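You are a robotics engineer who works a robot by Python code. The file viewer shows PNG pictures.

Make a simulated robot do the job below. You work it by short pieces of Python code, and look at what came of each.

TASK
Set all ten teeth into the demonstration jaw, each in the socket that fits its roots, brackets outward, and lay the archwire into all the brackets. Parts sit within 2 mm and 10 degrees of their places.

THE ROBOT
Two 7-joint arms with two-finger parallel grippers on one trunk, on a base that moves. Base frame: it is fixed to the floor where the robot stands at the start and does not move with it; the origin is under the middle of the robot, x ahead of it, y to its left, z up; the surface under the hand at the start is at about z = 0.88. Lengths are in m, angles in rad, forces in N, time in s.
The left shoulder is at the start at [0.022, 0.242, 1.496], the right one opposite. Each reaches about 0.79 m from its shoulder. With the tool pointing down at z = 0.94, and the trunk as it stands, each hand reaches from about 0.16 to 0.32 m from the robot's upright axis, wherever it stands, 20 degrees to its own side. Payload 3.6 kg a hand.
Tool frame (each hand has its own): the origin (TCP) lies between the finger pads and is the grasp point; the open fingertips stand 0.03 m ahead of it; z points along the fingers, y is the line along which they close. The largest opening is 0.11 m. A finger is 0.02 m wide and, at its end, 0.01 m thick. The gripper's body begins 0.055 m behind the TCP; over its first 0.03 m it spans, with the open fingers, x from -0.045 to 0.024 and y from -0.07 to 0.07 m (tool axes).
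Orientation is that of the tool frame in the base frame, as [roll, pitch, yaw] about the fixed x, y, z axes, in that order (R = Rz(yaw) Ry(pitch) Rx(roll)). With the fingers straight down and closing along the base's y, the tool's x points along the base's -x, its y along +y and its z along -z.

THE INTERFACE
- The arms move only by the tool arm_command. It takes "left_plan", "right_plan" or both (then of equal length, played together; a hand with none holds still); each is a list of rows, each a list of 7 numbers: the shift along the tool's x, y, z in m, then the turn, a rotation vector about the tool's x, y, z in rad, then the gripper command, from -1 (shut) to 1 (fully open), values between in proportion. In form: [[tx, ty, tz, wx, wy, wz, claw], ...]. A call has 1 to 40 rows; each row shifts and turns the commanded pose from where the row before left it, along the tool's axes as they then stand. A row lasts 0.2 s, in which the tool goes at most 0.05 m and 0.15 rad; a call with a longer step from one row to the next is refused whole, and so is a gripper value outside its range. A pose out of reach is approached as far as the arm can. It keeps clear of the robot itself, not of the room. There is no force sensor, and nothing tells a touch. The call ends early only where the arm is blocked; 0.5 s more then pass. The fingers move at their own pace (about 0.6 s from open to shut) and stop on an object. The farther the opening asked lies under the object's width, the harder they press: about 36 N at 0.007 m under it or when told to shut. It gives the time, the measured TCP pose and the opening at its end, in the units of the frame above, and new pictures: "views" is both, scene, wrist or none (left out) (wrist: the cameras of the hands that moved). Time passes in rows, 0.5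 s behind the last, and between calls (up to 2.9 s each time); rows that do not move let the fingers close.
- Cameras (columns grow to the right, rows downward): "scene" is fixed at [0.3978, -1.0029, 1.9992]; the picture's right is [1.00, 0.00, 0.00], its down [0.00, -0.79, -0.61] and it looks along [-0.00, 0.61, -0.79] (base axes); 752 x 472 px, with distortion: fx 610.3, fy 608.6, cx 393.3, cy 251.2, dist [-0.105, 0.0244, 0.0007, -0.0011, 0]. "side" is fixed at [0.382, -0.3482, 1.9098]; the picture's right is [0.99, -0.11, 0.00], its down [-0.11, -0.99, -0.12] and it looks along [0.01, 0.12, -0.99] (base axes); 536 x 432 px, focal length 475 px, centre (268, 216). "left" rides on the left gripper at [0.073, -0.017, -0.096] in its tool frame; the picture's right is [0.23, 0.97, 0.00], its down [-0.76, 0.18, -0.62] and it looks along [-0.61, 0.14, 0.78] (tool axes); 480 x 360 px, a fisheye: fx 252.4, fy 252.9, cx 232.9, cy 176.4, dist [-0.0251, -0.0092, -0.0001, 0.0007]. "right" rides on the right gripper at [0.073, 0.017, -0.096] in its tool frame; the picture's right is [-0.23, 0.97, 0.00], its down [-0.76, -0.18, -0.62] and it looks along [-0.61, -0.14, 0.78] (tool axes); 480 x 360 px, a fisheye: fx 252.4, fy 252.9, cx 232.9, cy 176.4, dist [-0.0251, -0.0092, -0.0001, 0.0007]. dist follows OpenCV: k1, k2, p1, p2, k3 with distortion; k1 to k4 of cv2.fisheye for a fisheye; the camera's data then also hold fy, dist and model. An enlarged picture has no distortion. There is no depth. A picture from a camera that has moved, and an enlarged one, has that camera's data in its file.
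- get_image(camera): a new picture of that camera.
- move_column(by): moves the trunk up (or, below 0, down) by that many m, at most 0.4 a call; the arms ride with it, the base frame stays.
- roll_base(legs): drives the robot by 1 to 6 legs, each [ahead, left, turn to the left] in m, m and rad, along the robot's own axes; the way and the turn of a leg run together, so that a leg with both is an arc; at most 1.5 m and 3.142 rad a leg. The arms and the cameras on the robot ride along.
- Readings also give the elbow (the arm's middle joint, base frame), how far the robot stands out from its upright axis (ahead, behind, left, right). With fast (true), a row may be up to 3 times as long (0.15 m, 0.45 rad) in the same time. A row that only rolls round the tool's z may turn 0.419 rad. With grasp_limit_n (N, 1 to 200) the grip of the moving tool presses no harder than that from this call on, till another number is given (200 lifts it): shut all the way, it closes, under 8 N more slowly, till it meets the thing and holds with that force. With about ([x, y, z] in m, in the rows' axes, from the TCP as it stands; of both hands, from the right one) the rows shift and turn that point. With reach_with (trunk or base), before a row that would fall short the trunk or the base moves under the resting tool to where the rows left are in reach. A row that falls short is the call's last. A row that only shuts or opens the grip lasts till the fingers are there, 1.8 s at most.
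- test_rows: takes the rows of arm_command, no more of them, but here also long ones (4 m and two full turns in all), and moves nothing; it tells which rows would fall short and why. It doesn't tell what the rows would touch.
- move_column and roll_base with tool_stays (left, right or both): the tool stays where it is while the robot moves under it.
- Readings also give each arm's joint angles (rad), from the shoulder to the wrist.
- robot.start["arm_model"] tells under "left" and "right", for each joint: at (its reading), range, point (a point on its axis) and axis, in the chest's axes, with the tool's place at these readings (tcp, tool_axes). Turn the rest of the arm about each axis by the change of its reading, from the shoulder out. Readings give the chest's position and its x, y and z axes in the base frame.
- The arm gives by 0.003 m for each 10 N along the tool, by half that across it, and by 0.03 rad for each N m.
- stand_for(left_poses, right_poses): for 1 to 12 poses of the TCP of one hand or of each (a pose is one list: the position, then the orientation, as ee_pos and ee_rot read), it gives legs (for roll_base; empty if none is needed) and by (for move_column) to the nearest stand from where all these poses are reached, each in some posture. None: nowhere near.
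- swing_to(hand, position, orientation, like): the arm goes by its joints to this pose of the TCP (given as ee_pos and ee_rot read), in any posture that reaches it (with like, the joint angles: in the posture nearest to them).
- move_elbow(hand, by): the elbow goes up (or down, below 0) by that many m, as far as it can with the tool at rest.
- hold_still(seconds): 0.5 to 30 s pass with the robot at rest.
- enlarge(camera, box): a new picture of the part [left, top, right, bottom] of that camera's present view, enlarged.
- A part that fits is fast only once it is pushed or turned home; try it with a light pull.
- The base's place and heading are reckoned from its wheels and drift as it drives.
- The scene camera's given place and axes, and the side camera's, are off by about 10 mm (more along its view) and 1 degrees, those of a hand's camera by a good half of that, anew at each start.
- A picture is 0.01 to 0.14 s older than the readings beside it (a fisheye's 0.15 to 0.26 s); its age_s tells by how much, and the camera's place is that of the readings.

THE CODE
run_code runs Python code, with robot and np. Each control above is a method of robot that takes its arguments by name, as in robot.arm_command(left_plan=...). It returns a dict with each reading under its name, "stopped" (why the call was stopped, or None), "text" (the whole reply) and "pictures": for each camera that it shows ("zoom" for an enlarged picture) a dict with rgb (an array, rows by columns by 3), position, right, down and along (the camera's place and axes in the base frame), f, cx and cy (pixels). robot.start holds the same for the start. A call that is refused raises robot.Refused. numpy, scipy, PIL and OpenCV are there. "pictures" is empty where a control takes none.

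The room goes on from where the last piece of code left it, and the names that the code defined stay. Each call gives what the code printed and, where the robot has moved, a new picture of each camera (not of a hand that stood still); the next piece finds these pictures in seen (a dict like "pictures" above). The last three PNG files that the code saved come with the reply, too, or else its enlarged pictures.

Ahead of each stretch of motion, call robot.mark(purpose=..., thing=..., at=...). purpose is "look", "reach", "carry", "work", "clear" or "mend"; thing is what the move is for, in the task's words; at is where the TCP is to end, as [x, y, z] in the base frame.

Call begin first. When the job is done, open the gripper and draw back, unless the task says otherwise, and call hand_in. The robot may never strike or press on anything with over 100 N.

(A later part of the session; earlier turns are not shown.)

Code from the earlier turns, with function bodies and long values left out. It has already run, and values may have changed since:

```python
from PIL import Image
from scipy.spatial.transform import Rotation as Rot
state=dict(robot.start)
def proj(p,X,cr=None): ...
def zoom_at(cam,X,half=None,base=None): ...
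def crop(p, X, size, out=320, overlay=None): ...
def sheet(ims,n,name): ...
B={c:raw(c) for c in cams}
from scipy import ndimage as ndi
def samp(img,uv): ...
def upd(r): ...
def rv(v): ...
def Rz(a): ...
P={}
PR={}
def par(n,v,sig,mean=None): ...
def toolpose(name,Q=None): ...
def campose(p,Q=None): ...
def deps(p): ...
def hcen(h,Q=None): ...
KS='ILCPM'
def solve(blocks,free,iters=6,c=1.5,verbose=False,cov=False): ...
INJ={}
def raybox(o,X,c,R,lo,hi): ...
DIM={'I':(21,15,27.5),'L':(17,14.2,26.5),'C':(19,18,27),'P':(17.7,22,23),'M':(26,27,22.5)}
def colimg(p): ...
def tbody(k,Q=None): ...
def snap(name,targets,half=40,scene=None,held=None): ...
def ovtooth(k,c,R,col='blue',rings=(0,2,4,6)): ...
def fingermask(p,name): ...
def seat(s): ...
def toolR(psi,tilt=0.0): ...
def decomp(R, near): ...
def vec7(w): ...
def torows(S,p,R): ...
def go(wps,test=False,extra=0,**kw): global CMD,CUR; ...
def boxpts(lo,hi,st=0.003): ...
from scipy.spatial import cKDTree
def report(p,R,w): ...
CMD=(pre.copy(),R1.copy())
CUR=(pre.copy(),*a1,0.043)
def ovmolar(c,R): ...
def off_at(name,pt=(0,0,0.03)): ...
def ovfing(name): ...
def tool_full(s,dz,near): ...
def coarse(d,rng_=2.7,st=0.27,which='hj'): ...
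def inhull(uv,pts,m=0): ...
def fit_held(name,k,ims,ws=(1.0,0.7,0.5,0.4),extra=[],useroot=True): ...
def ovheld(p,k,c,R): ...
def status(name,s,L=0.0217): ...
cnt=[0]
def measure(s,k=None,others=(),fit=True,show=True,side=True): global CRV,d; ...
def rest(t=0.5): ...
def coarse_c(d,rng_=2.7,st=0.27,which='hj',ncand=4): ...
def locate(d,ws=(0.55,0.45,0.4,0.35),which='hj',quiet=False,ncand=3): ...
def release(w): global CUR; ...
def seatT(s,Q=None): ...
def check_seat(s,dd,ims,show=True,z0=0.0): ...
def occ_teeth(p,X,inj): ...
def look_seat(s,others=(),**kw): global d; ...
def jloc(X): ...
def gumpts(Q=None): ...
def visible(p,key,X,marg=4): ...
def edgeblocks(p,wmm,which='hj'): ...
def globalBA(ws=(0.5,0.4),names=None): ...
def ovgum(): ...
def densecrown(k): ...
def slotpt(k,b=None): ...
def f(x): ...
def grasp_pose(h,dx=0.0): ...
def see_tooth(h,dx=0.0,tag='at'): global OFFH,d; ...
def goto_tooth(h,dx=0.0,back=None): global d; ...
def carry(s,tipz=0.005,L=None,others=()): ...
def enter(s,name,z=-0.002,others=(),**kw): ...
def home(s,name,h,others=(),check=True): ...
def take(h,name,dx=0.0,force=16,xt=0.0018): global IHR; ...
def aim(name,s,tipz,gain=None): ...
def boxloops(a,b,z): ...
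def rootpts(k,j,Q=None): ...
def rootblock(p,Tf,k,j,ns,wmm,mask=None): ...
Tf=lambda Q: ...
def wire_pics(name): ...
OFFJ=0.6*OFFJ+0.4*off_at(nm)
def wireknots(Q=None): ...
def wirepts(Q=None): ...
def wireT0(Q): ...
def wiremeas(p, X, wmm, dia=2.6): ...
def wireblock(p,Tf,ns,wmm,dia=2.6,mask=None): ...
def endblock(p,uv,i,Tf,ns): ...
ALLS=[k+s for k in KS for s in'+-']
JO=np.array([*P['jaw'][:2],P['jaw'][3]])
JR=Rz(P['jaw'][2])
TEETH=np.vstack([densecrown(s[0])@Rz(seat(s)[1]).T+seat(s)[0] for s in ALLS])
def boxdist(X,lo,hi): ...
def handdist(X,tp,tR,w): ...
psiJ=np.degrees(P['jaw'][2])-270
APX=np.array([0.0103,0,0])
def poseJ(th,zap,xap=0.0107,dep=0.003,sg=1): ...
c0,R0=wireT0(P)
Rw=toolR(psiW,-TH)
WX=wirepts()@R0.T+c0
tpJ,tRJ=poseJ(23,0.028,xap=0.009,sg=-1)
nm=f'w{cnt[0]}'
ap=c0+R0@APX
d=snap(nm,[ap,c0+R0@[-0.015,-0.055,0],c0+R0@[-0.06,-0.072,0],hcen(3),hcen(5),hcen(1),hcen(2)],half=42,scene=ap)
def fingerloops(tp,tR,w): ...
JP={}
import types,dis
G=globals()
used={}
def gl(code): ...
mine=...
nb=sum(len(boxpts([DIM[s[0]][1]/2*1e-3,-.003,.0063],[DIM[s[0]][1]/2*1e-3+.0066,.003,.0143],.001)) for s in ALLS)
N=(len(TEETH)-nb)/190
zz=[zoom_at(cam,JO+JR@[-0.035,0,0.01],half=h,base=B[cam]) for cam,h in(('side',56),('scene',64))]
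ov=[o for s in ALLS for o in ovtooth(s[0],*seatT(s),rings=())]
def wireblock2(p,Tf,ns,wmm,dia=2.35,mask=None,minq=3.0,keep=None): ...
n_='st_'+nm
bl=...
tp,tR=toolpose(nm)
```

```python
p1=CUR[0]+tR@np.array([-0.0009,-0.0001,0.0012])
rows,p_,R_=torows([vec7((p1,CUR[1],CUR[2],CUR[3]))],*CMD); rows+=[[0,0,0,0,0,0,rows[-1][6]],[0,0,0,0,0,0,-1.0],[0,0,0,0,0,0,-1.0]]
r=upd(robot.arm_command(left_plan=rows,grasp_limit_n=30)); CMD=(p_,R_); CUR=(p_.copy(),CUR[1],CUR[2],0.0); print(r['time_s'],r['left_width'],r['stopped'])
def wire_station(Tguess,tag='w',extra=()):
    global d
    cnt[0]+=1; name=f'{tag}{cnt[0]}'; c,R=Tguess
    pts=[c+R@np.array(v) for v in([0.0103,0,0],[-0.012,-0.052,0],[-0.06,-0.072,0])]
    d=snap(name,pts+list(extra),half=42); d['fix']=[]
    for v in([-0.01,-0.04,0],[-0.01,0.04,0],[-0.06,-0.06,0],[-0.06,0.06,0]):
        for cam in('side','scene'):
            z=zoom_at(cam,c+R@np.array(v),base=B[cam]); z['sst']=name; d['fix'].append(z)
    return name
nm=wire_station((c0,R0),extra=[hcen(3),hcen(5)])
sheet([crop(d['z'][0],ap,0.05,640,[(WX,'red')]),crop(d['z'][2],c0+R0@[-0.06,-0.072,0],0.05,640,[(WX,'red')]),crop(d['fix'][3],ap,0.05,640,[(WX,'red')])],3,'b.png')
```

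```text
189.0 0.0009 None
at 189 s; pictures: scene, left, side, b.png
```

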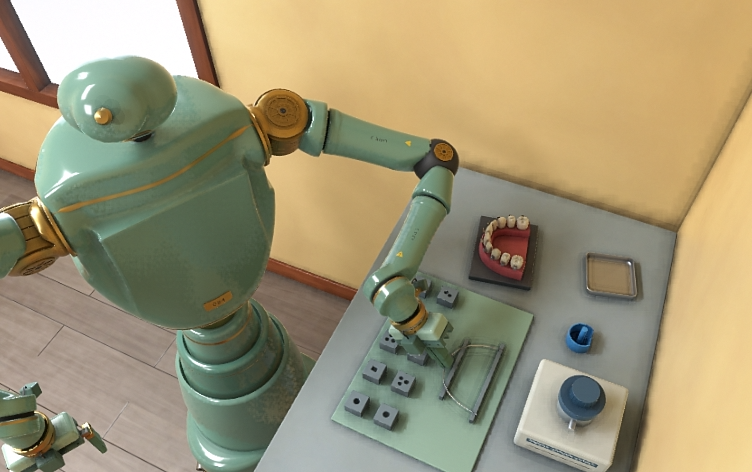

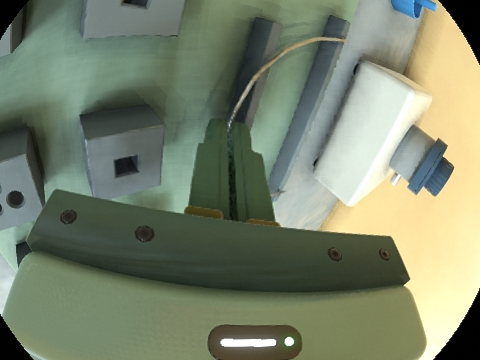

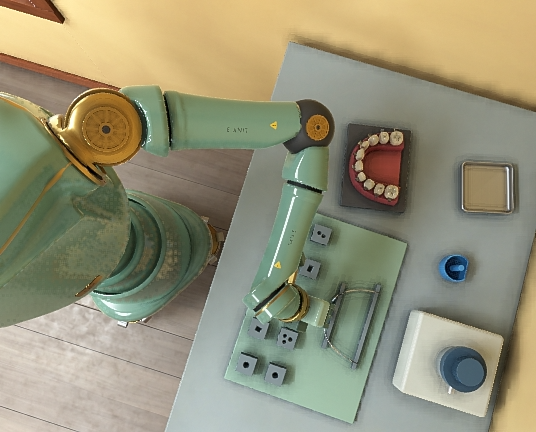

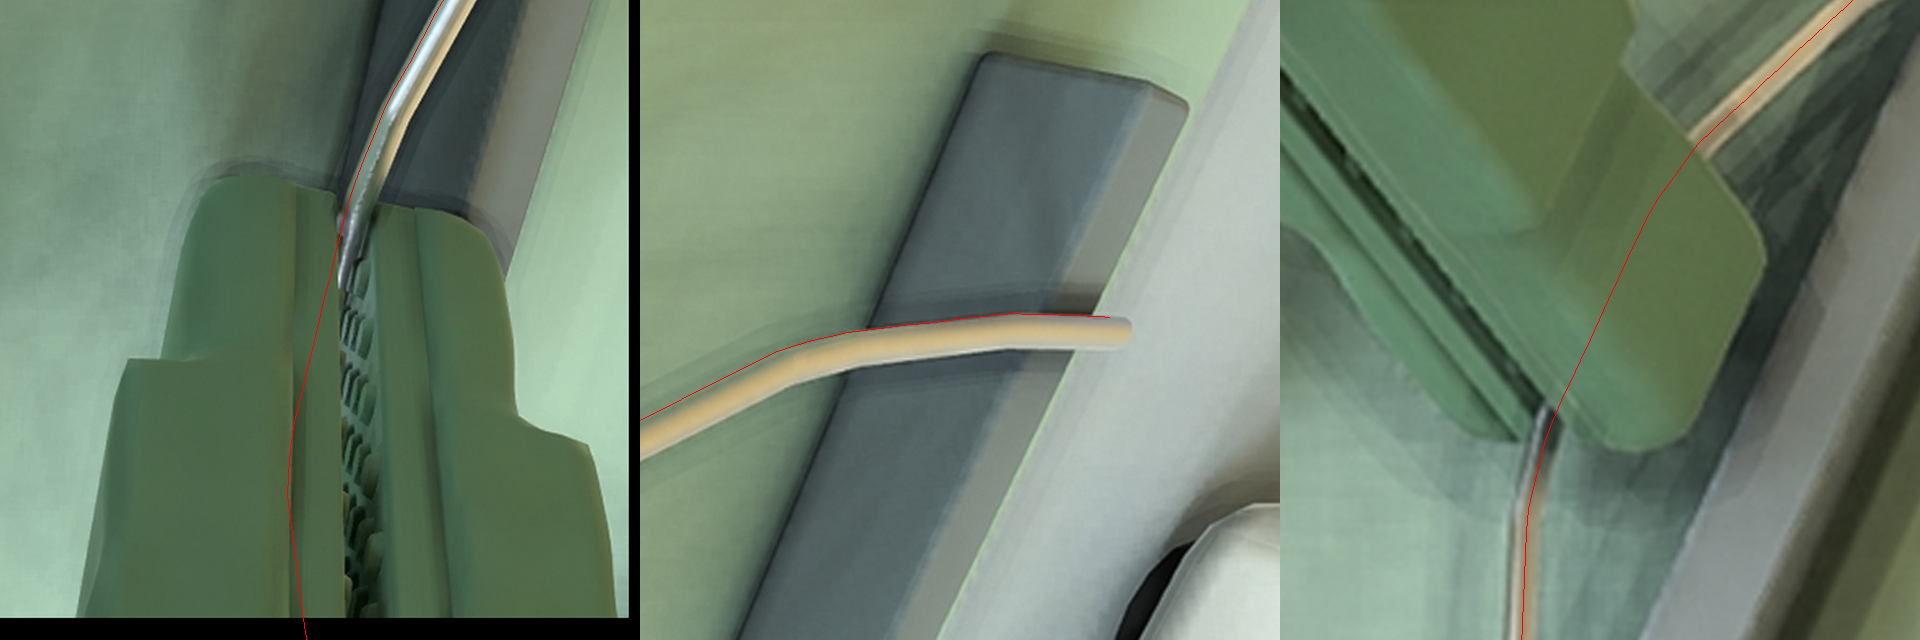

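```python
WH0=Rw.T@R0
par('wh',[0,0,0.0266,0,0,0],[.0015,.0002,.001,.05,.015,.015])   # apex in the tool, turn about the apex (tool axes)
def wireH(name,Q=None):
    Q=P if Q is None else Q
    tp,tR=toolpose(name,Q); q=Q['wh']; R=tR@rv(q[3:])@WH0; return tp+tR@q[:3]-R@APX,R
def fit_wire(name,dd,ws=(2.0,1.2,0.8,0.5),extra=None,occ=False,show=True):
    Tf=lambda Q:wireH(name,Q); ns=['wh','st_'+name]; ims=dd['z'][:3]+dd['fix']+dd.get('more',[])
    for wmm in ws:
        bl=[]
        for p in ims:
            fm=fingermask(p,name); m_=(lambda X,p=p,fm=fm:fm(X)|occ_teeth(p,X,INJ)) if occ else fm
            bl.append(wireblock2(p,Tf,ns,wmm,mask=m_))
        sd=solve(bl+(extra(wmm) if extra else []),ns,iters=3,verbose=wmm==ws[-1],cov=True)
    print([len(f(P)) for f,_ in bl]); c,R=wireH(name); n_='st_'+name
    print('in hand',(P['wh'][:3]*1e3).round(2),np.degrees(P['wh'][3:]).round(2),'sd',(sd['wh']*1e3).round(2),'st',((P[n_]-PR[n_][0])*1e3).round(1))
    return c,R
c,R=fit_wire(nm,d); print('on rails: shift',((c-c0)@R0*1e3).round(2),np.degrees(Rot.from_matrix(R0.T@R).as_rotvec()).round(2))
robot.mark(purpose='carry',thing='archwire to the brackets',at=tpJ.round(4).tolist())
go([(CUR[0]+[0,0,0.02],CUR[1],CUR[2],0,0.008)]); rest()
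prev=P['wh'].copy(); nm=wire_station((c+[0,0,0.02],R))
c,R=wireH(nm); X=wirepts()@R.T+c
sheet([crop(d['z'][2],c+R@[-0.06,-0.072,0],0.06,640,[(X,'red')]),crop(d['fix'][5],c+R@[-0.05,-0.05,0],0.09,640,[(X,'red')]),crop(d['fix'][7],c+R@[-0.05,0.05,0],0.09,640,[(X,'red')])],3,'b.png')
c,R=fit_wire(nm,d); print('change',((P['wh']-prev)[:3]*1e3).round(2),np.degrees((P['wh']-prev)[3:]).round(2),'world',((c-c0)@R0*1e3).round(2),np.degrees(Rot.from_matrix(R0.T@R).as_rotvec()).round(2))
```

```text
n 612 med 0.22 p90 0.88
[8, 36, 34, 55, 81, 49, 101, 55, 83, 47, 63]
in hand [-0.26 -0.14 25.79] [ 0.02 -0.15  0.01] sd [0.16 0.11 0.41 1.81 1.27 1.5 ] st [ 0.2  0.3 -0.3  0.4 -0.5 -0.1]
on rails: shift [-0.13  0.56  0.58] [-0.04 -0.08 -0.12]
4 rows t 190.3 cmd [ 0.4845 -0.4182  0.9466] meas-cmd mm [ 0.8  1.4 -1. ] rot mrad [ 1.4  0.7 -0.1] w 0.0009 q [1.173, 0.976, -1.442, 2.016, 1.122, -1.747, 0.602] elb [0.4738, -0.1024, 1.152]
rest t 190.8 [-0.1 -0.3  0. ] w 0.0009
n 601 med 0.22 p90 0.88
[6, 39, 34, 55, 80, 47, 93, 55, 82, 47, 63]
in hand [ 0.04 -0.06 26.15] [-0.19 -0.35  0.12] sd [0.16 0.11 0.41 1.79 1.25 1.49] st [ 0.1  0.  -0.   0.1 -0.3  0. ]
change [0.3  0.08 0.37] [-0.21 -0.2   0.1 ] world [-1.01  0.11 19.17] [ 0.01  0.08 -0.32]
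at 191 s; pictures: scene, left, side, b.png
```

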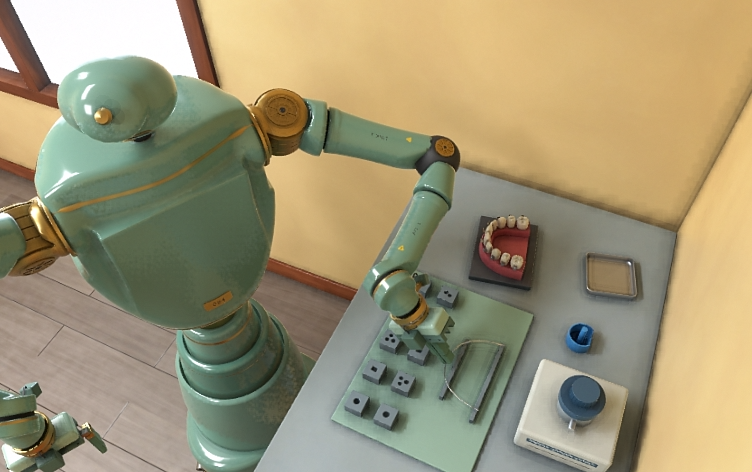

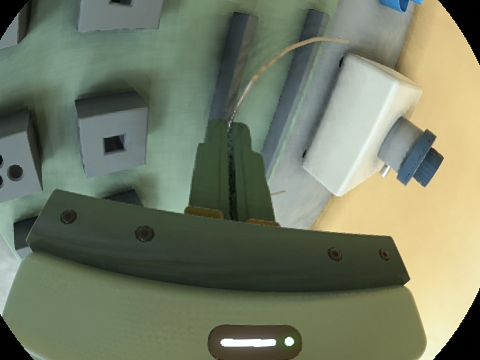

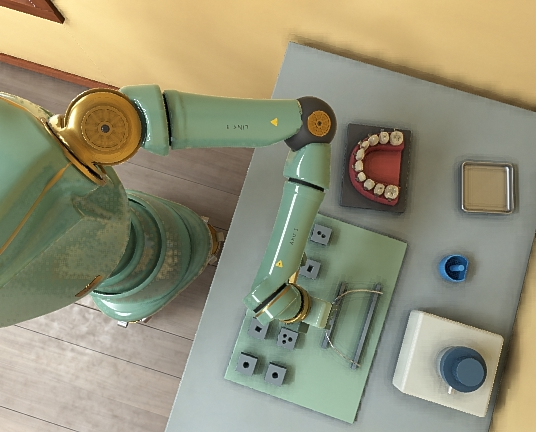

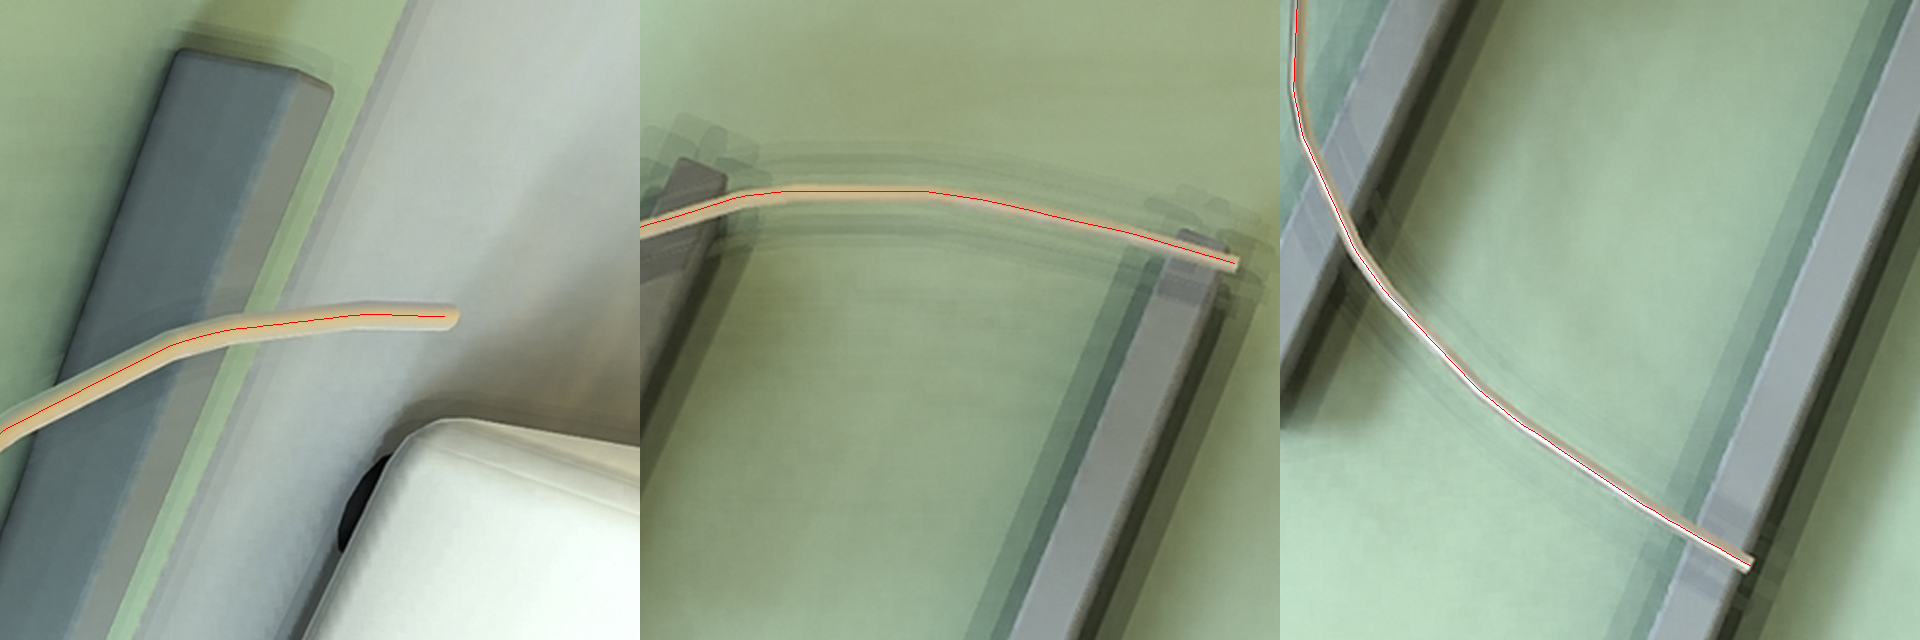

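```python
ZS=0.0101; XM=-0.073
def wire_target(al,dz=0.0,dx=0.0011):
    # pitched about the molar slots, rear down; dx includes the 0.45 mm offset of the wire frame
    Rl=rv([0,-np.radians(al),0]); piv=np.array([XM,0,0]); cl=np.array([XM+dx,0,ZS+dz])-Rl@piv
    return JO+JR@cl,JR@Rl
def tool_for(c,R):
    q=P['wh']; tR=R@(rv(q[3:])@WH0).T; return c+R@APX-tR@q[:3],tR
for al in(11,12,12.5,13,13.5,14):
    c,R=wire_target(al,0.0006); tp,tR=tool_for(c,R); print(al,'apex',(jloc(c+R@APX)*1e3).round(1),decomp(tR,psiJ),[{k:round(v*1e3,1) for k,v in handdist(TEETH,tp,tR,w).items()} for w in(0.002,0.01)])
AL=13.0
c,R=wire_target(AL,0.017); tp,tR=tool_for(c,R); psi_,tl_=decomp(tR,psiJ); ph=tp-OFFJ; p0=CUR[0].copy(); print(OFFJ,ph)
wpsC=[(np.array([*p0[:2],1.015]),CUR[1],CUR[2],0,0.025,0.035),(np.array([*ph[:2],1.018]),psi_,tl_,0,0.035,0.018),(ph+[0,0,0.006],psi_,tl_,0,0.01),(ph,psi_,tl_,0,0.004)]
S=go(wpsC,test=True); TT=cKDTree(TEETH)
for s in S:
    tR_=toolR(s[3],(s[4],s[5])); q=P['wh']; R_=tR_@rv(q[3:])@WH0; X=(wirepts()-APX)@R_.T+s[:3]+OFFJ+tR_@q[:3]
    print(s[:3].round(3),s[3:6].round(1),round(min(handdist(TEETH,s[:3],tR_,0.002).values())*1e3),'wire-teeth',round(TT.query(X)[0].min()*1e3,1),'wire zmin',X[:,2].min().round(3))
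```

```text
11 apex [ 9.9  0.  26.6] (np.float64(-102.56085120025413), (np.float64(-24.084710243950905), np.float64(0.2750293922435547))) [{'in': np.float64(-1.0), 'out': np.float64(3.5), 'body': np.float64(84.0)}, {'in': np.float64(-0.7), 'out': np.float64(5.8), 'body': np.float64(84.0)}]
12 apex [ 9.6  0.  28. ] (np.float64(-102.56399920466379), (np.float64(-23.08471071123582), np.float64(0.27880073143619766))) [{'in': np.float64(0.1), 'out': np.float64(3.7), 'body': np.float64(85.1)}, {'in': np.float64(0.3), 'out': np.float64(6.7), 'body': np.float64(85.1)}]
12.5 apex [ 9.4 -0.  28.7] (np.float64(-102.56556897310837), (np.float64(-22.584710858544497), np.float64(0.28065827260176895))) [{'in': np.float64(0.7), 'out': np.float64(3.9), 'body': np.float64(85.7)}, {'in': np.float64(1.0), 'out': np.float64(6.9), 'body': np.float64(85.7)}]
13 apex [ 9.3 -0.  29.4] (np.float64(-102.56713600864485), (np.float64(-22.084710949058938), np.float64(0.2824971321777931))) [{'in': np.float64(1.2), 'out': np.float64(4.1), 'body': np.float64(86.2)}, {'in': np.float64(1.6), 'out': np.float64(7.0), 'body': np.float64(86.2)}]
13.5 apex [ 9.1 -0.  30.1] (np.float64(-102.5687003779179), (np.float64(-21.584710983341605), np.float64(0.28431736152874987))) [{'in': np.float64(1.8), 'out': np.float64(4.3), 'body': np.float64(86.8)}, {'in': np.float64(2.3), 'out': np.float64(7.1), 'body': np.float64(86.8)}]
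14 apex [ 8.9 -0.  30.9] (np.float64(-102.5702621471428), (np.float64(-21.084710961948197), np.float64(0.286119010706541))) [{'in': np.float64(2.4), 'out': np.float64(4.5), 'body': np.float64(87.4)}, {'in': np.float64(2.9), 'out': np.float64(7.2), 'body': np.float64(87.4)}]
[-0.      0.0009 -0.0003] [ 0.5813 -0.1146  0.9913]
16 every row is in reach
[ 0.485 -0.418  0.953] [-114.5  -35.     0. ] 249 wire-teeth 187.7 wire zmin 0.931
[ 0.485 -0.418  0.973] [-114.5  -35.     0. ] 250 wire-teeth 188.4 wire zmin 0.951
[ 0.486 -0.415  0.998] [-114.4  -34.9    0. ] 249 wire-teeth 188.6 wire zmin 0.976
[ 0.493 -0.392  1.015] [-113.5  -33.9    0. ] 229 wire-teeth 168.0 wire zmin 0.991
[ 0.503 -0.36   1.016] [-112.2  -32.5    0.1] 197 wire-teeth 133.3 wire zmin 0.989
[ 0.514 -0.327  1.016] [-110.9  -31.1    0.1] 165 wire-teeth 99.6 wire zmin 0.987
[ 0.524 -0.294  1.016] [-109.6  -29.7    0.1] 135 wire-teeth 69.2 wire zmin 0.984
[ 0.535 -0.261  1.017] [-108.3  -28.3    0.1] 106 wire-teeth 47.5 wire zmin 0.982
[ 0.545 -0.229  1.017] [-107.1  -26.9    0.2] 81 wire-teeth 40.9 wire zmin 0.98
[ 0.555 -0.196  1.017] [-105.8  -25.5    0.2] 62 wire-teeth 41.6 wire zmin 0.978
[ 0.566 -0.163  1.018] [-104.5  -24.2    0.2] 46 wire-teeth 43.1 wire zmin 0.976
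[ 0.576 -0.132  1.018] [-103.3  -22.8    0.3] 42 wire-teeth 34.7 wire zmin 0.974
[ 0.581 -0.115  1.01 ] [-102.6  -22.1    0.3] 34 wire-teeth 26.0 wire zmin 0.964
[ 0.581 -0.115  0.999] [-102.6  -22.1    0.3] 24 wire-teeth 16.3 wire zmin 0.954
[ 0.581 -0.115  0.995] [-102.6  -22.1    0.3] 20 wire-teeth 12.2 wire zmin 0.949
[ 0.581 -0.115  0.991] [-102.6  -22.1    0.3] 17 wire-teeth 9.4 wire zmin 0.946
at 191 s; pictures: scene, side
```

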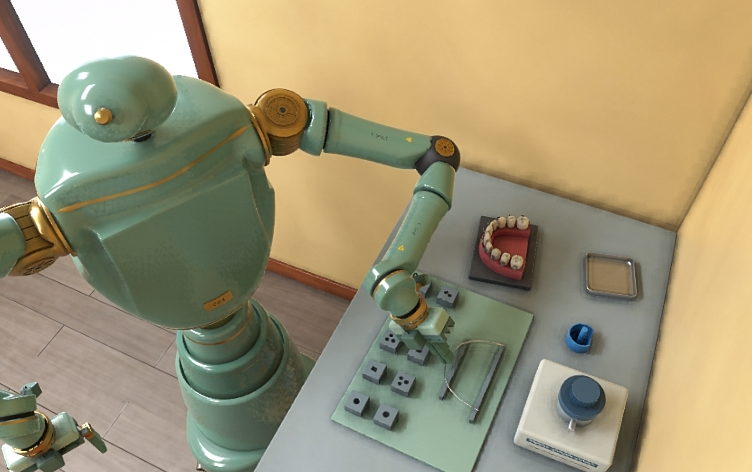

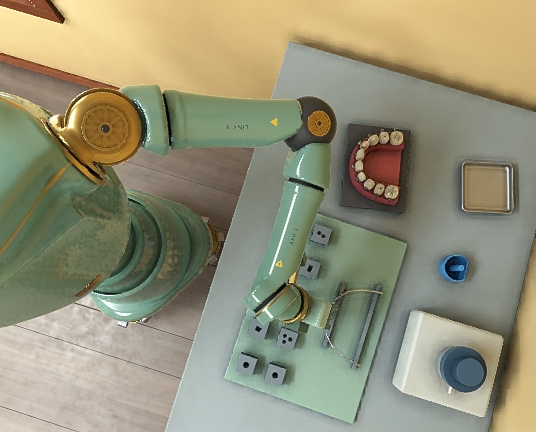

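```python
AL=13.5
c,R=wire_target(AL,0.011); tp,tR=tool_for(c,R); psi_,tl_=decomp(tR,psiJ); ph=tp-OFFJ
print('hover gap',TT.query(wirepts()@R.T+c)[0].min()*1e3-1.2)
wpsC=[(np.array([*p0[:2],1.012]),CUR[1],CUR[2],0,0.025,0.035),(np.array([*ph[:2],1.016]),psi_,tl_,0,0.035,0.018),(ph+[0,0,0.008],psi_,tl_,0,0.009),(ph,psi_,tl_,0,0.003)]
go(wpsC); rest()
def wire_report(c,R):
    X=wirepts()@R.T+c; Xd=np.vstack([X[:-1]+(X[1:]-X[:-1])*u for u in np.linspace(0,1,10,endpoint=False)]); out=[]
    for s in ['M+','P+','C+','L+','I+','I-','L-','C-','P-','M-']:
        cs,bs=seat(s); Y=(Xd-cs)@Rz(bs); m_=np.abs(Y[:,0]-0.01)<0.02; i=np.where(m_)[0][np.abs(Y[m_,1]).argmin()]
        out.append(f"{s} {(Y[i,0]*1e3-DIM[s[0]][1]/2-2.8):+.1f}/{(Y[i,2]-ZS)*1e3:.1f}")
    print('radial/height:',' | '.join(out)); print('molar pivot',(jloc(c+R@[XM,0,0])*1e3).round(2),'apex',(jloc(c+R@APX)*1e3).round(2),'rpy',np.degrees(Rot.from_matrix(JR.T@R).as_euler('xyz')).round(2))
def wire_look(guess,fitws=(2.5,1.5,0.8,0.5)):
    nm=wire_station(guess); prev=P['wh'].copy(); c,R=fit_wire(nm,d,ws=fitws,occ=True); wire_report(c,R); X=wirepts()@R.T+c
    ov=[(X,'blue')]
    sheet([crop(d['fix'][4],c+R@[-0.05,-0.05,0],0.1,640,ov),crop(d['fix'][6],c+R@[-0.05,0.05,0],0.1,640,ov),crop(d['z'][2],c+R@[-0.06,-0.072,0],0.06,640,ov),
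           crop(d['fix'][5],c+R@[-0.05,-0.05,0],0.1,640,ov),crop(d['fix'][7],c+R@[-0.05,0.05,0],0.1,640,ov),crop(d['z'][0],c+R@APX,0.05,640,ov)],3,'b.png')
    return nm,c,R
nm,c,R=wire_look((c,R))
```

```text
hover gap 4.283218065517556
17 rows t 194.5 cmd [ 0.5817 -0.1147  0.9861] meas-cmd mm [-0.1  0.1 -1.1] rot mrad [ 2.   3.8 -3.3] w 0.0009 q [1.171, 1.902, -1.487, 2.11, 1.442, -1.134, -0.138] elb [0.3839, 0.1287, 1.2813]
rest t 195.0 [ 0.  -0.1  0.1] w 0.0009
n 254 med 0.19 p90 0.38
[0, 1, 10, 17, 53, 21, 56, 16, 53, 21, 6]
in hand [-0.4   0.01 26.98] [0.25 0.04 0.03] sd [0.32 0.16 0.52 2.37 2.07 2.81] st [ 0.5 -0.   0.1 -0.   0.1 -0. ]
radial/height: M+ -0.8/9.4 | P+ -1.1/16.3 | C+ -1.4/22.3 | L+ -1.9/26.6 | I+ -1.9/28.7 | I- -1.5/28.6 | L- -0.7/26.3 | C- +0.4/21.6 | P- +0.9/15.4 | M- +1.1/8.3
molar pivot [-71.74   0.96  18.52] apex [ 9.03  1.17 38.89] rpy [ -0.47 -14.15   0.15]
at 195 s; pictures: scene, left, side, b.png
```

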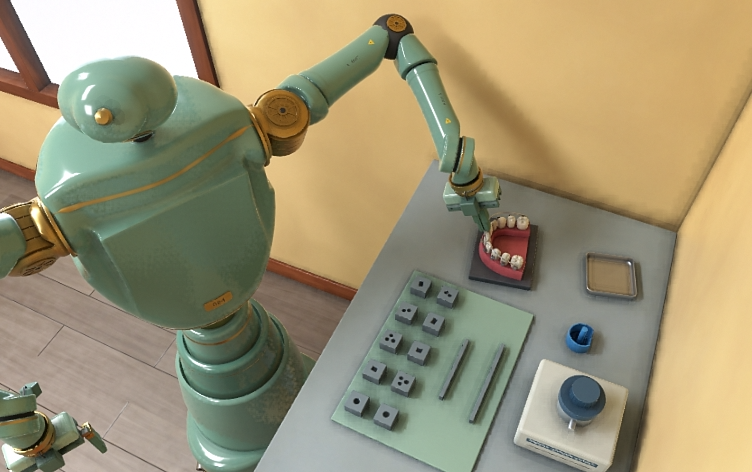

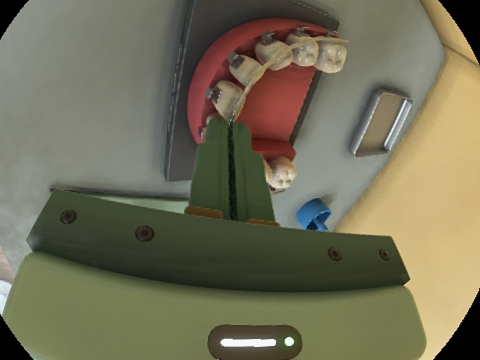

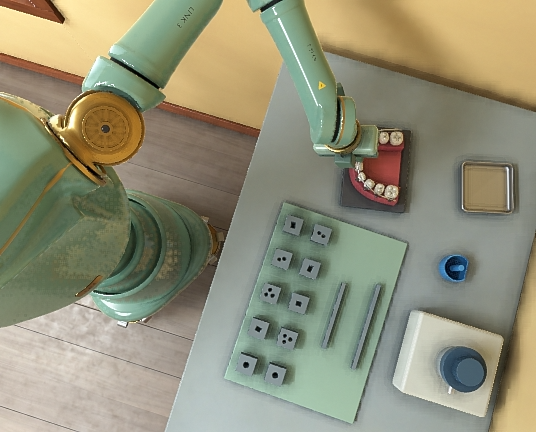

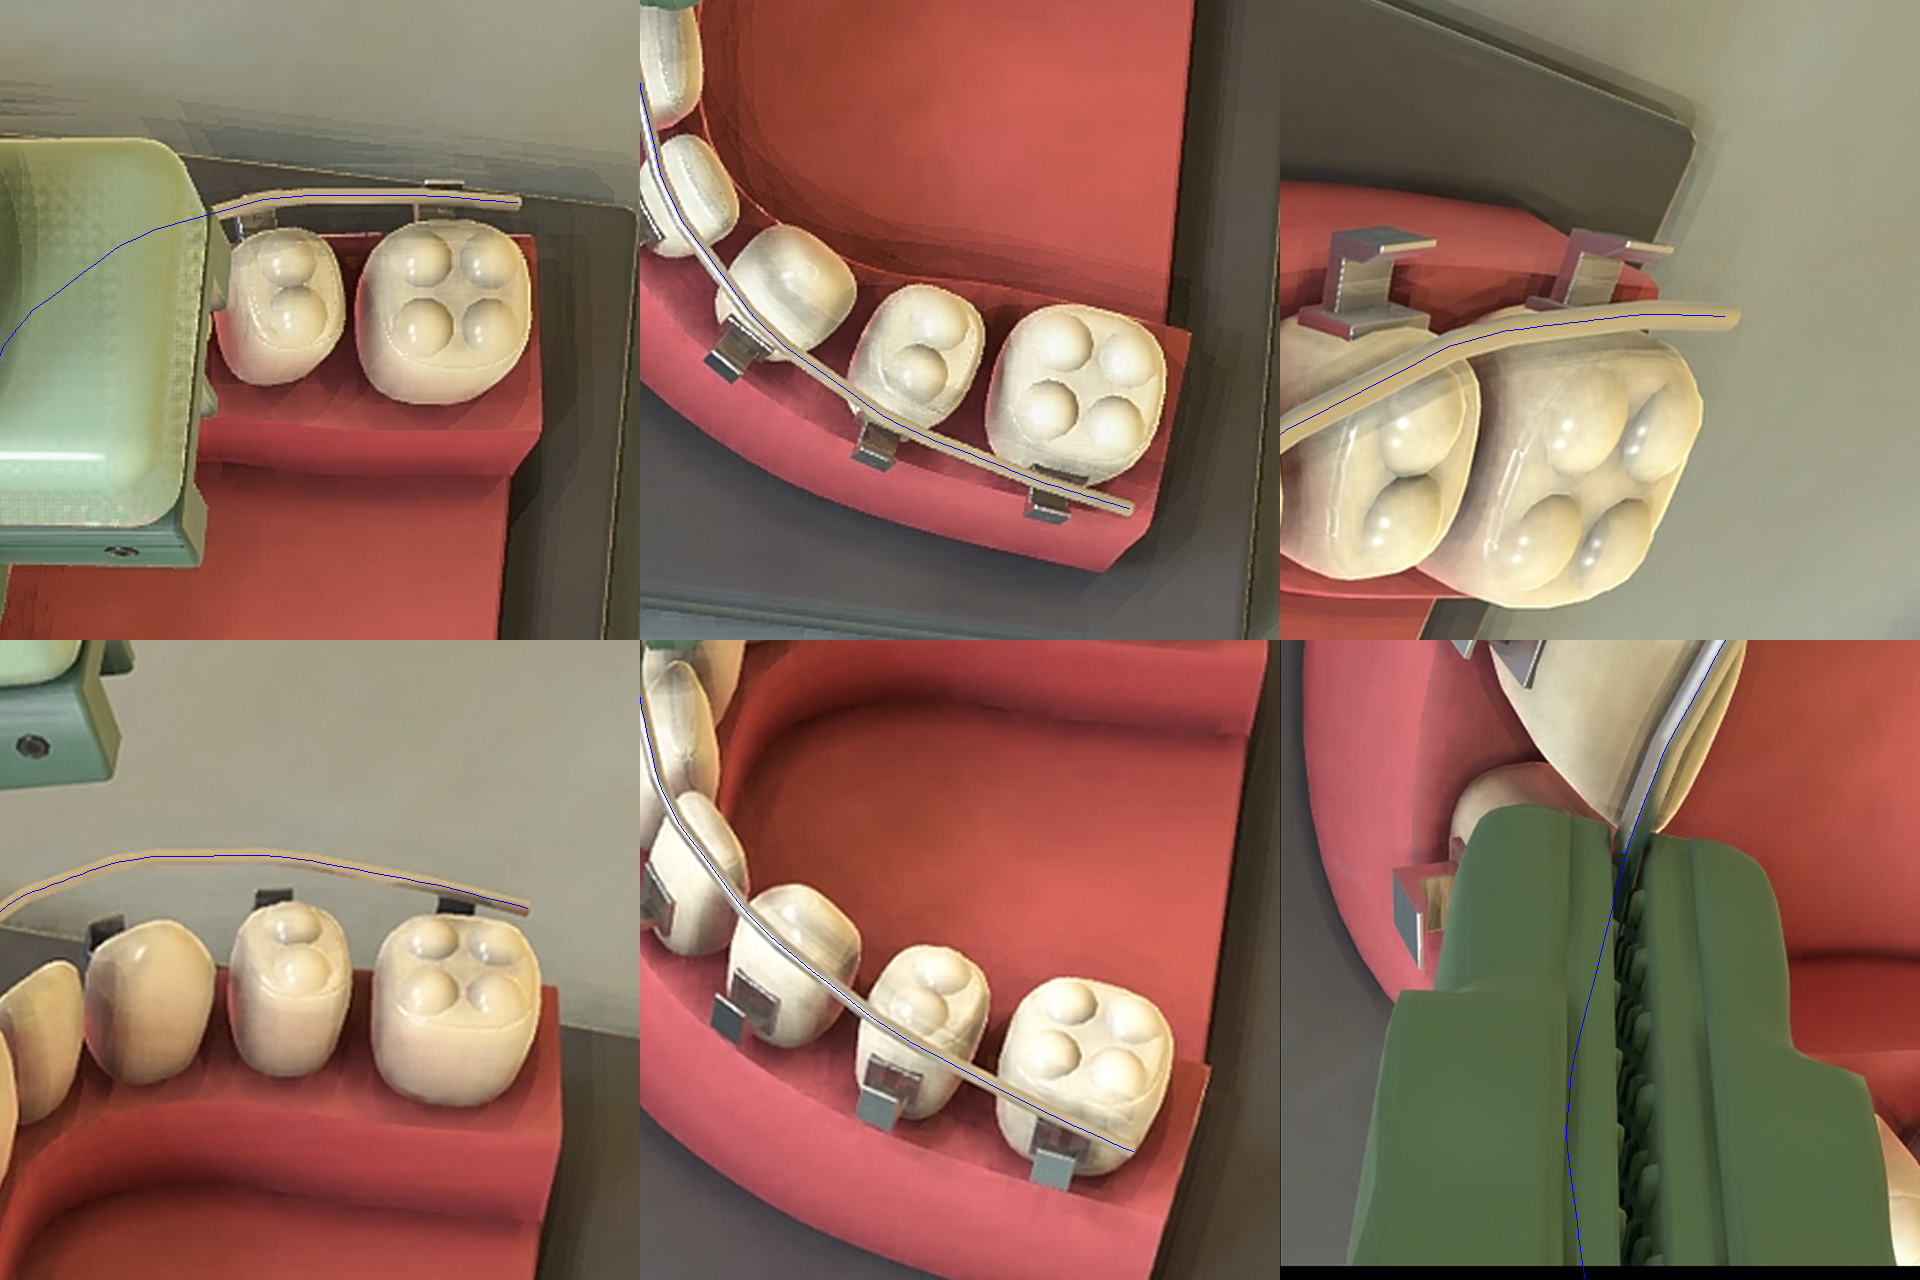

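```python
from scipy.spatial import ConvexHull
HULL={k:ConvexHull(tbody(k)).equations for k in KS}
def occ_exact(p,X,grow=0.0012):
    o,_=campose(p); occ=np.zeros(len(X),bool)
    for s in ALLS:
        cs,bs=seat(s); Rs=Rz(bs); E=HULL[s[0]]; a=(o-cs)@Rs; b=(X-cs)@Rs
        fa=E[:,:3]@a+E[:,3]-grow; fb=b@E[:,:3].T+E[:,3]-grow
        tt=fa/(fa-fb+1e-15); t0=np.where((fa>0)&(fb<=0),tt,0).max(1); t1=np.where((fa<=0)&(fb>0),tt,1).min(1)
        occ|=(t0<t1)&~((fa>0)&(fb>0)).any(1)
        D=DIM[s[0]][1]/2*1e-3; occ|=raybox(o,X,cs,Rs,[D+.0046,-.0036,.006],[D+.007,.0036,.0148])
    return occ
def fit_wire(name,dd,ws=(2.0,1.2,0.8,0.5),extra=None,occ=False,show=True):
    Tf=lambda Q:wireH(name,Q); ns=['wh','st_'+name]; ims=dd['z'][:3]+dd['fix']+dd.get('more',[])
    for wmm in ws:
        bl=[]
        for p in ims:
            fm=fingermask(p,name); m_=(lambda X,p=p,fm=fm:fm(X)|occ_exact(p,X)) if occ else fm
            bl.append(wireblock2(p,Tf,ns,wmm,mask=m_))
        ex=extra(wmm) if extra else []
        sd=solve(bl+ex,ns,iters=3,verbose=wmm==ws[-1],cov=True)
    print([len(f(P)) for f,_ in bl],[(len(f(P)),np.median(f(P)).round(1)) for f,_ in ex if len(f(P))]); c,R=wireH(name); n_='st_'+name
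    print('in hand',(P['wh'][:3]*1e3).round(2),np.degrees(P['wh'][3:]).round(2),'sd',(sd['wh']*1e3).round(2),'st',((P[n_]-PR[n_][0])*1e3).round(1))
    return c,R
c,R=fit_wire(nm,d,ws=(0.8,0.5),occ=True); wire_report(c,R)
ovb=[]
for s in ALLS: ovb+=ovtooth(s[0],seat(s)[0],Rz(seat(s)[1]),rings=())
Xg,_=gumpts(P); ovb+=[(x,'yellow') for x in Xg[::3]]
sheet([crop(p,X_,0.06,640,ovb+[(wirepts()@R.T+c,'blue')]) for p,X_ in zip(d['z'][:3],[c+R@APX,c+R@[-0.012,-0.052,0],c+R@[-0.06,-0.072,0]])],3,'b.png')
```

```text
n 592 med 0.21 p90 0.63
[7, 36, 33, 28, 83, 63, 112, 22, 83, 63, 62] []
in hand [-0.13  0.06 27.  ] [-0.05 -0.15  0.05] sd [0.2  0.11 0.41 1.61 1.36 1.82] st [ 0.2 -0.1 -0.  -0.   0.1 -0.1]
radial/height: M+ -0.8/9.5 | P+ -1.1/16.3 | C+ -1.3/22.1 | L+ -1.7/26.4 | I+ -1.7/28.6 | I- -1.3/28.5 | L- -0.5/26.3 | C- +0.5/21.8 | P- +0.9/15.7 | M- +1.2/8.8
molar pivot [-71.62   1.02  18.83] apex [ 9.26  1.05 38.77] rpy [ -0.3  -13.85   0.03]
at 195 s; pictures: b.png
```

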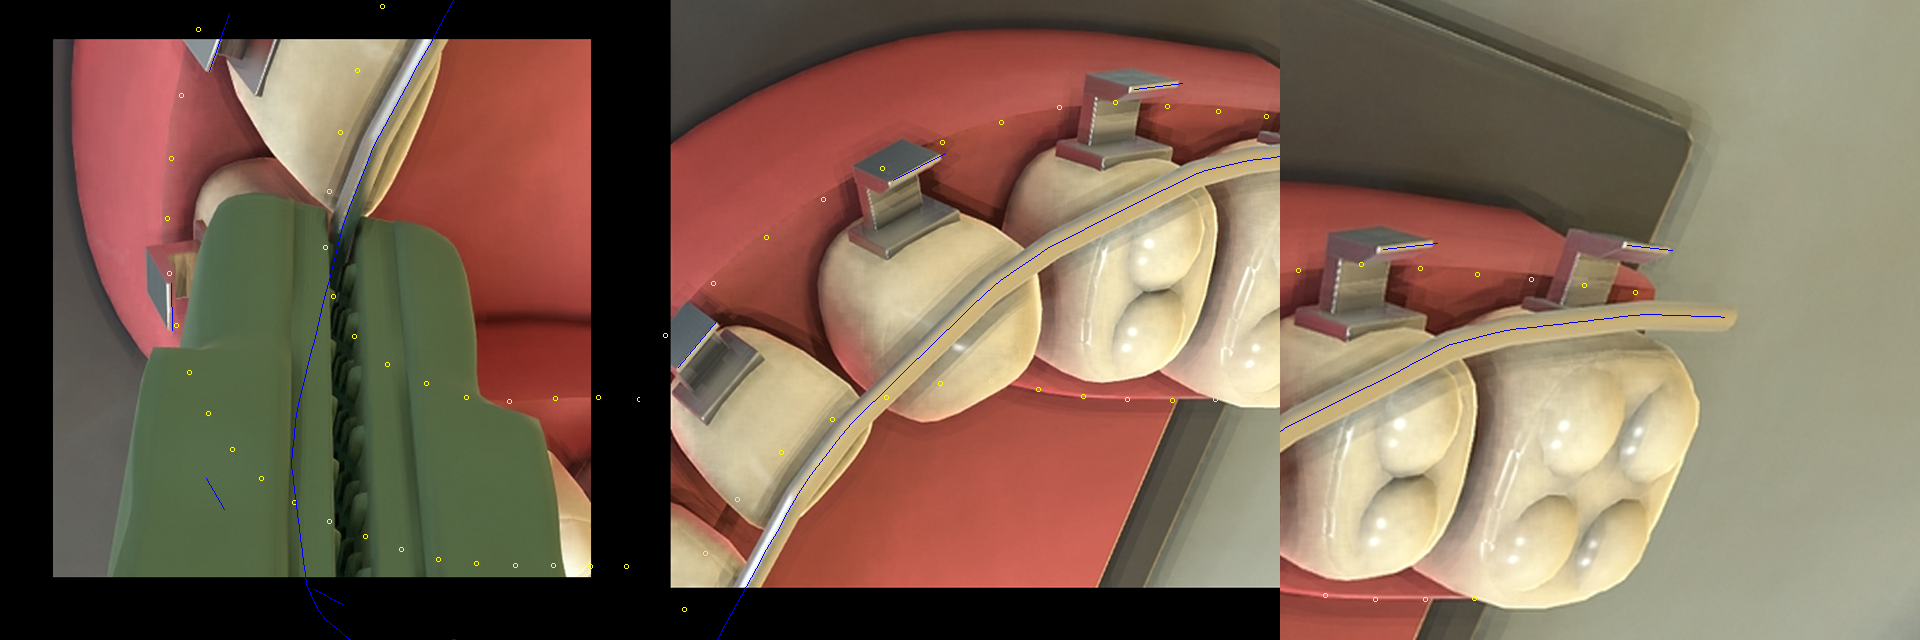

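```python
def wire_aim(c,R,al,dz,dx=0.0011,gain=0.9):
    ct,Rt=wire_target(al,dz,dx); cp,cR=CMD; W=rv(Rot.from_matrix(Rt@R.T).as_rotvec()*0.7); mid=np.array([-0.03,0,0])
    a=c+R@mid; b=ct+Rt@mid; e=b-a; e[:2]*=gain
    return (a+e+W@(cp-a),*decomp(W@cR,CUR[1]))
w1=wire_aim(c,R,13.5,0.0068); w2=wire_aim(c,R,13.5,0.0014)
print(CUR,w1,w2)
go([(*w1,0,0.0017),(*w2,0,0.002)]); rest()
nm,c,R=wire_look(wire_target(13.5,0.0014),fitws=(2.0,1.2,0.8,0.5))
tp,tR=toolpose(nm); print({k:round(v*1e3,1) for k,v in handdist(TEETH,tp,tR,0.002).items()},state['left_width'])
```

```text
(array([ 0.5817, -0.1147,  0.9861]), np.float64(-102.5687003779179), (np.float64(-21.584710983341605), np.float64(0.28431736152874987)), np.float64(0.0)) (array([ 0.582 , -0.1137,  0.9837]), np.float64(-102.49813394993686), (np.float64(-21.830002742666675), np.float64(0.07689933634876613))) (array([ 0.582 , -0.1137,  0.9783]), np.float64(-102.49813394993686), (np.float64(-21.830002742666675), np.float64(0.07689933634876613)))
5 rows t 196.5 cmd [ 0.582  -0.1137  0.9783] meas-cmd mm [ 0.7  0.6 -2. ] rot mrad [-1.4 -0.3 -4.9] w 0.0009 q [1.166, 1.901, -1.515, 2.105, 1.396, -1.086, -0.134] elb [0.3849, 0.1304, 1.2806]
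rest t 197.0 [-1.4  0.8  1.5] w 0.0009
n 562 med 0.25 p90 0.68
[8, 38, 35, 31, 76, 63, 95, 26, 70, 63, 57] []
in hand [ 0.06  0.12 27.04] [-0.09 -0.16  0.14] sd [0.2  0.1  0.41 1.76 1.37 1.85] st [ 1.1  0.1 -0.7  0.  -0.3 -0. ]
radial/height: M+ +1.0/2.3 | P+ +0.7/8.8 | C+ +0.0/14.6 | L+ -1.2/18.8 | I+ -2.0/20.8 | I- -2.4/20.7 | L- -2.3/18.6 | C- -1.7/14.4 | P- -1.3/8.8 | M- -0.9/2.3
molar pivot [-72.53  -1.01  11.76] apex [ 8.53 -1.21 30.96] rpy [  0.06 -13.33  -0.14]
{'in': np.float64(3.3), 'out': np.float64(5.0), 'body': np.float64(88.3)} 0.0009
at 197 s; pictures: scene, left, side, b.png
```

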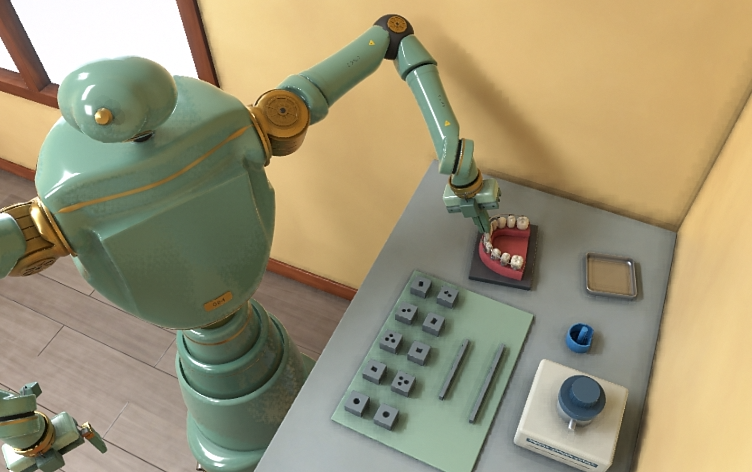

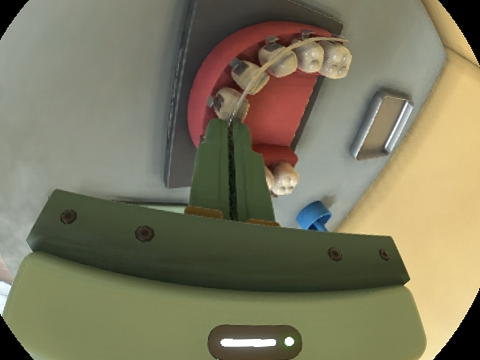

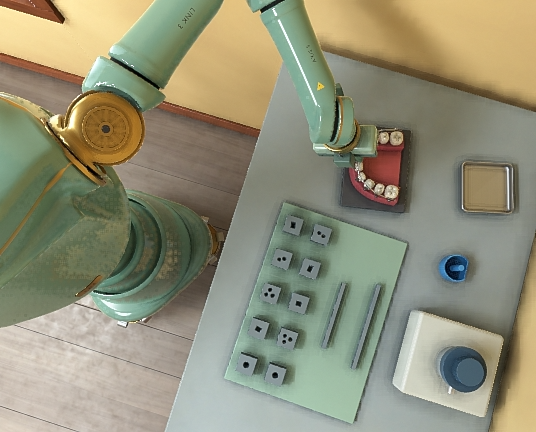

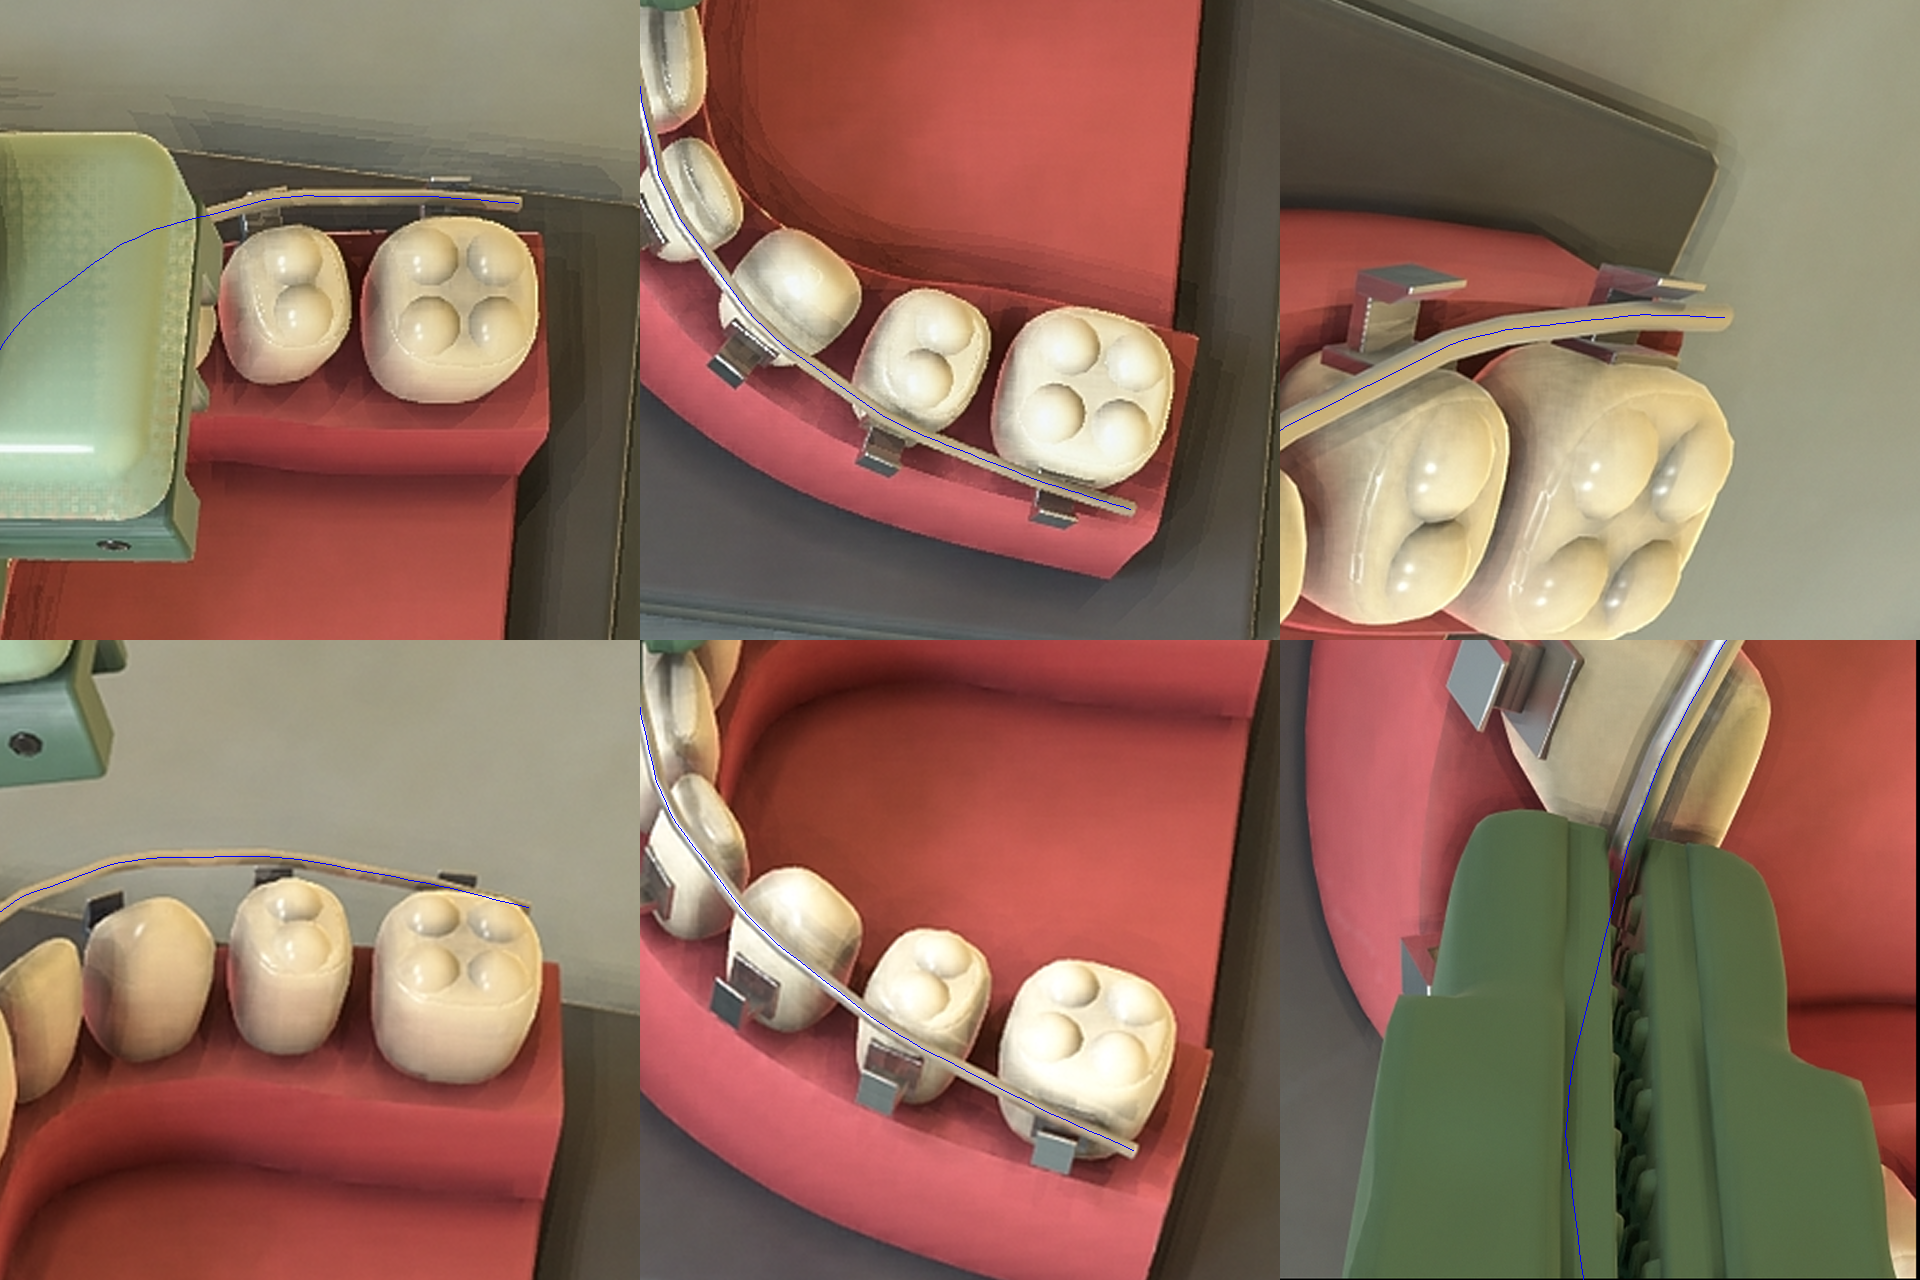

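```python
w2=wire_aim(c,R,13.3,0.0003,dx=0.0013,gain=0.75); print(CUR,w2)
go([(*w2,0,0.0012)]); rest()
nm,c,R=wire_look(wire_target(13.3,0.0003),fitws=(2.0,1.2,0.8,0.5))
tp,tR=toolpose(nm); print({k:round(v*1e3,1) for k,v in handdist(TEETH,tp,tR,0.002).items()},state['left_width'])
```

```text
(array([ 0.582 , -0.1137,  0.9783]), np.float64(-102.49813394993686), (np.float64(-21.830002742666675), np.float64(0.07689933634876613)), np.float64(0.0)) (array([ 0.5811, -0.1144,  0.9769]), np.float64(-102.415172727345), (np.float64(-21.84790330604975), np.float64(0.11707914164230772)))
2 rows t 197.5 cmd [ 0.5811 -0.1144  0.9769] meas-cmd mm [0.7 2.1 0.1] rot mrad [-2.2 -0.8 -3.5] w 0.0009 q [1.164, 1.901, -1.517, 2.107, 1.389, -1.084, -0.127] elb [0.3839, 0.1277, 1.2783]
rest t 198.0 [-0.3 -0.2 -0.1] w 0.0009
n 536 med 0.29 p90 0.71
[7, 38, 35, 31, 66, 63, 92, 25, 63, 63, 53] []
in hand [ 0.14  0.05 26.79] [ 0.05 -0.2   0.21] sd [0.2  0.11 0.41 1.79 1.38 1.86] st [-0.   0.4 -0.7  0.  -0.2 -0. ]
radial/height: M+ +0.5/0.4 | P+ +0.4/7.0 | C+ +0.1/12.8 | L+ -0.7/17.1 | I+ -1.1/19.2 | I- -1.3/19.3 | L- -1.1/17.1 | C- -0.6/12.9 | P- -0.4/7.1 | M- -0.1/0.5
molar pivot [-71.51  -0.35  10.17] apex [ 9.52 -0.69 29.48] rpy [  0.13 -13.4   -0.24]
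{'in': np.float64(2.0), 'out': np.float64(5.0), 'body': np.float64(87.0)} 0.0009
at 198 s; pictures: scene, side, b.png
```

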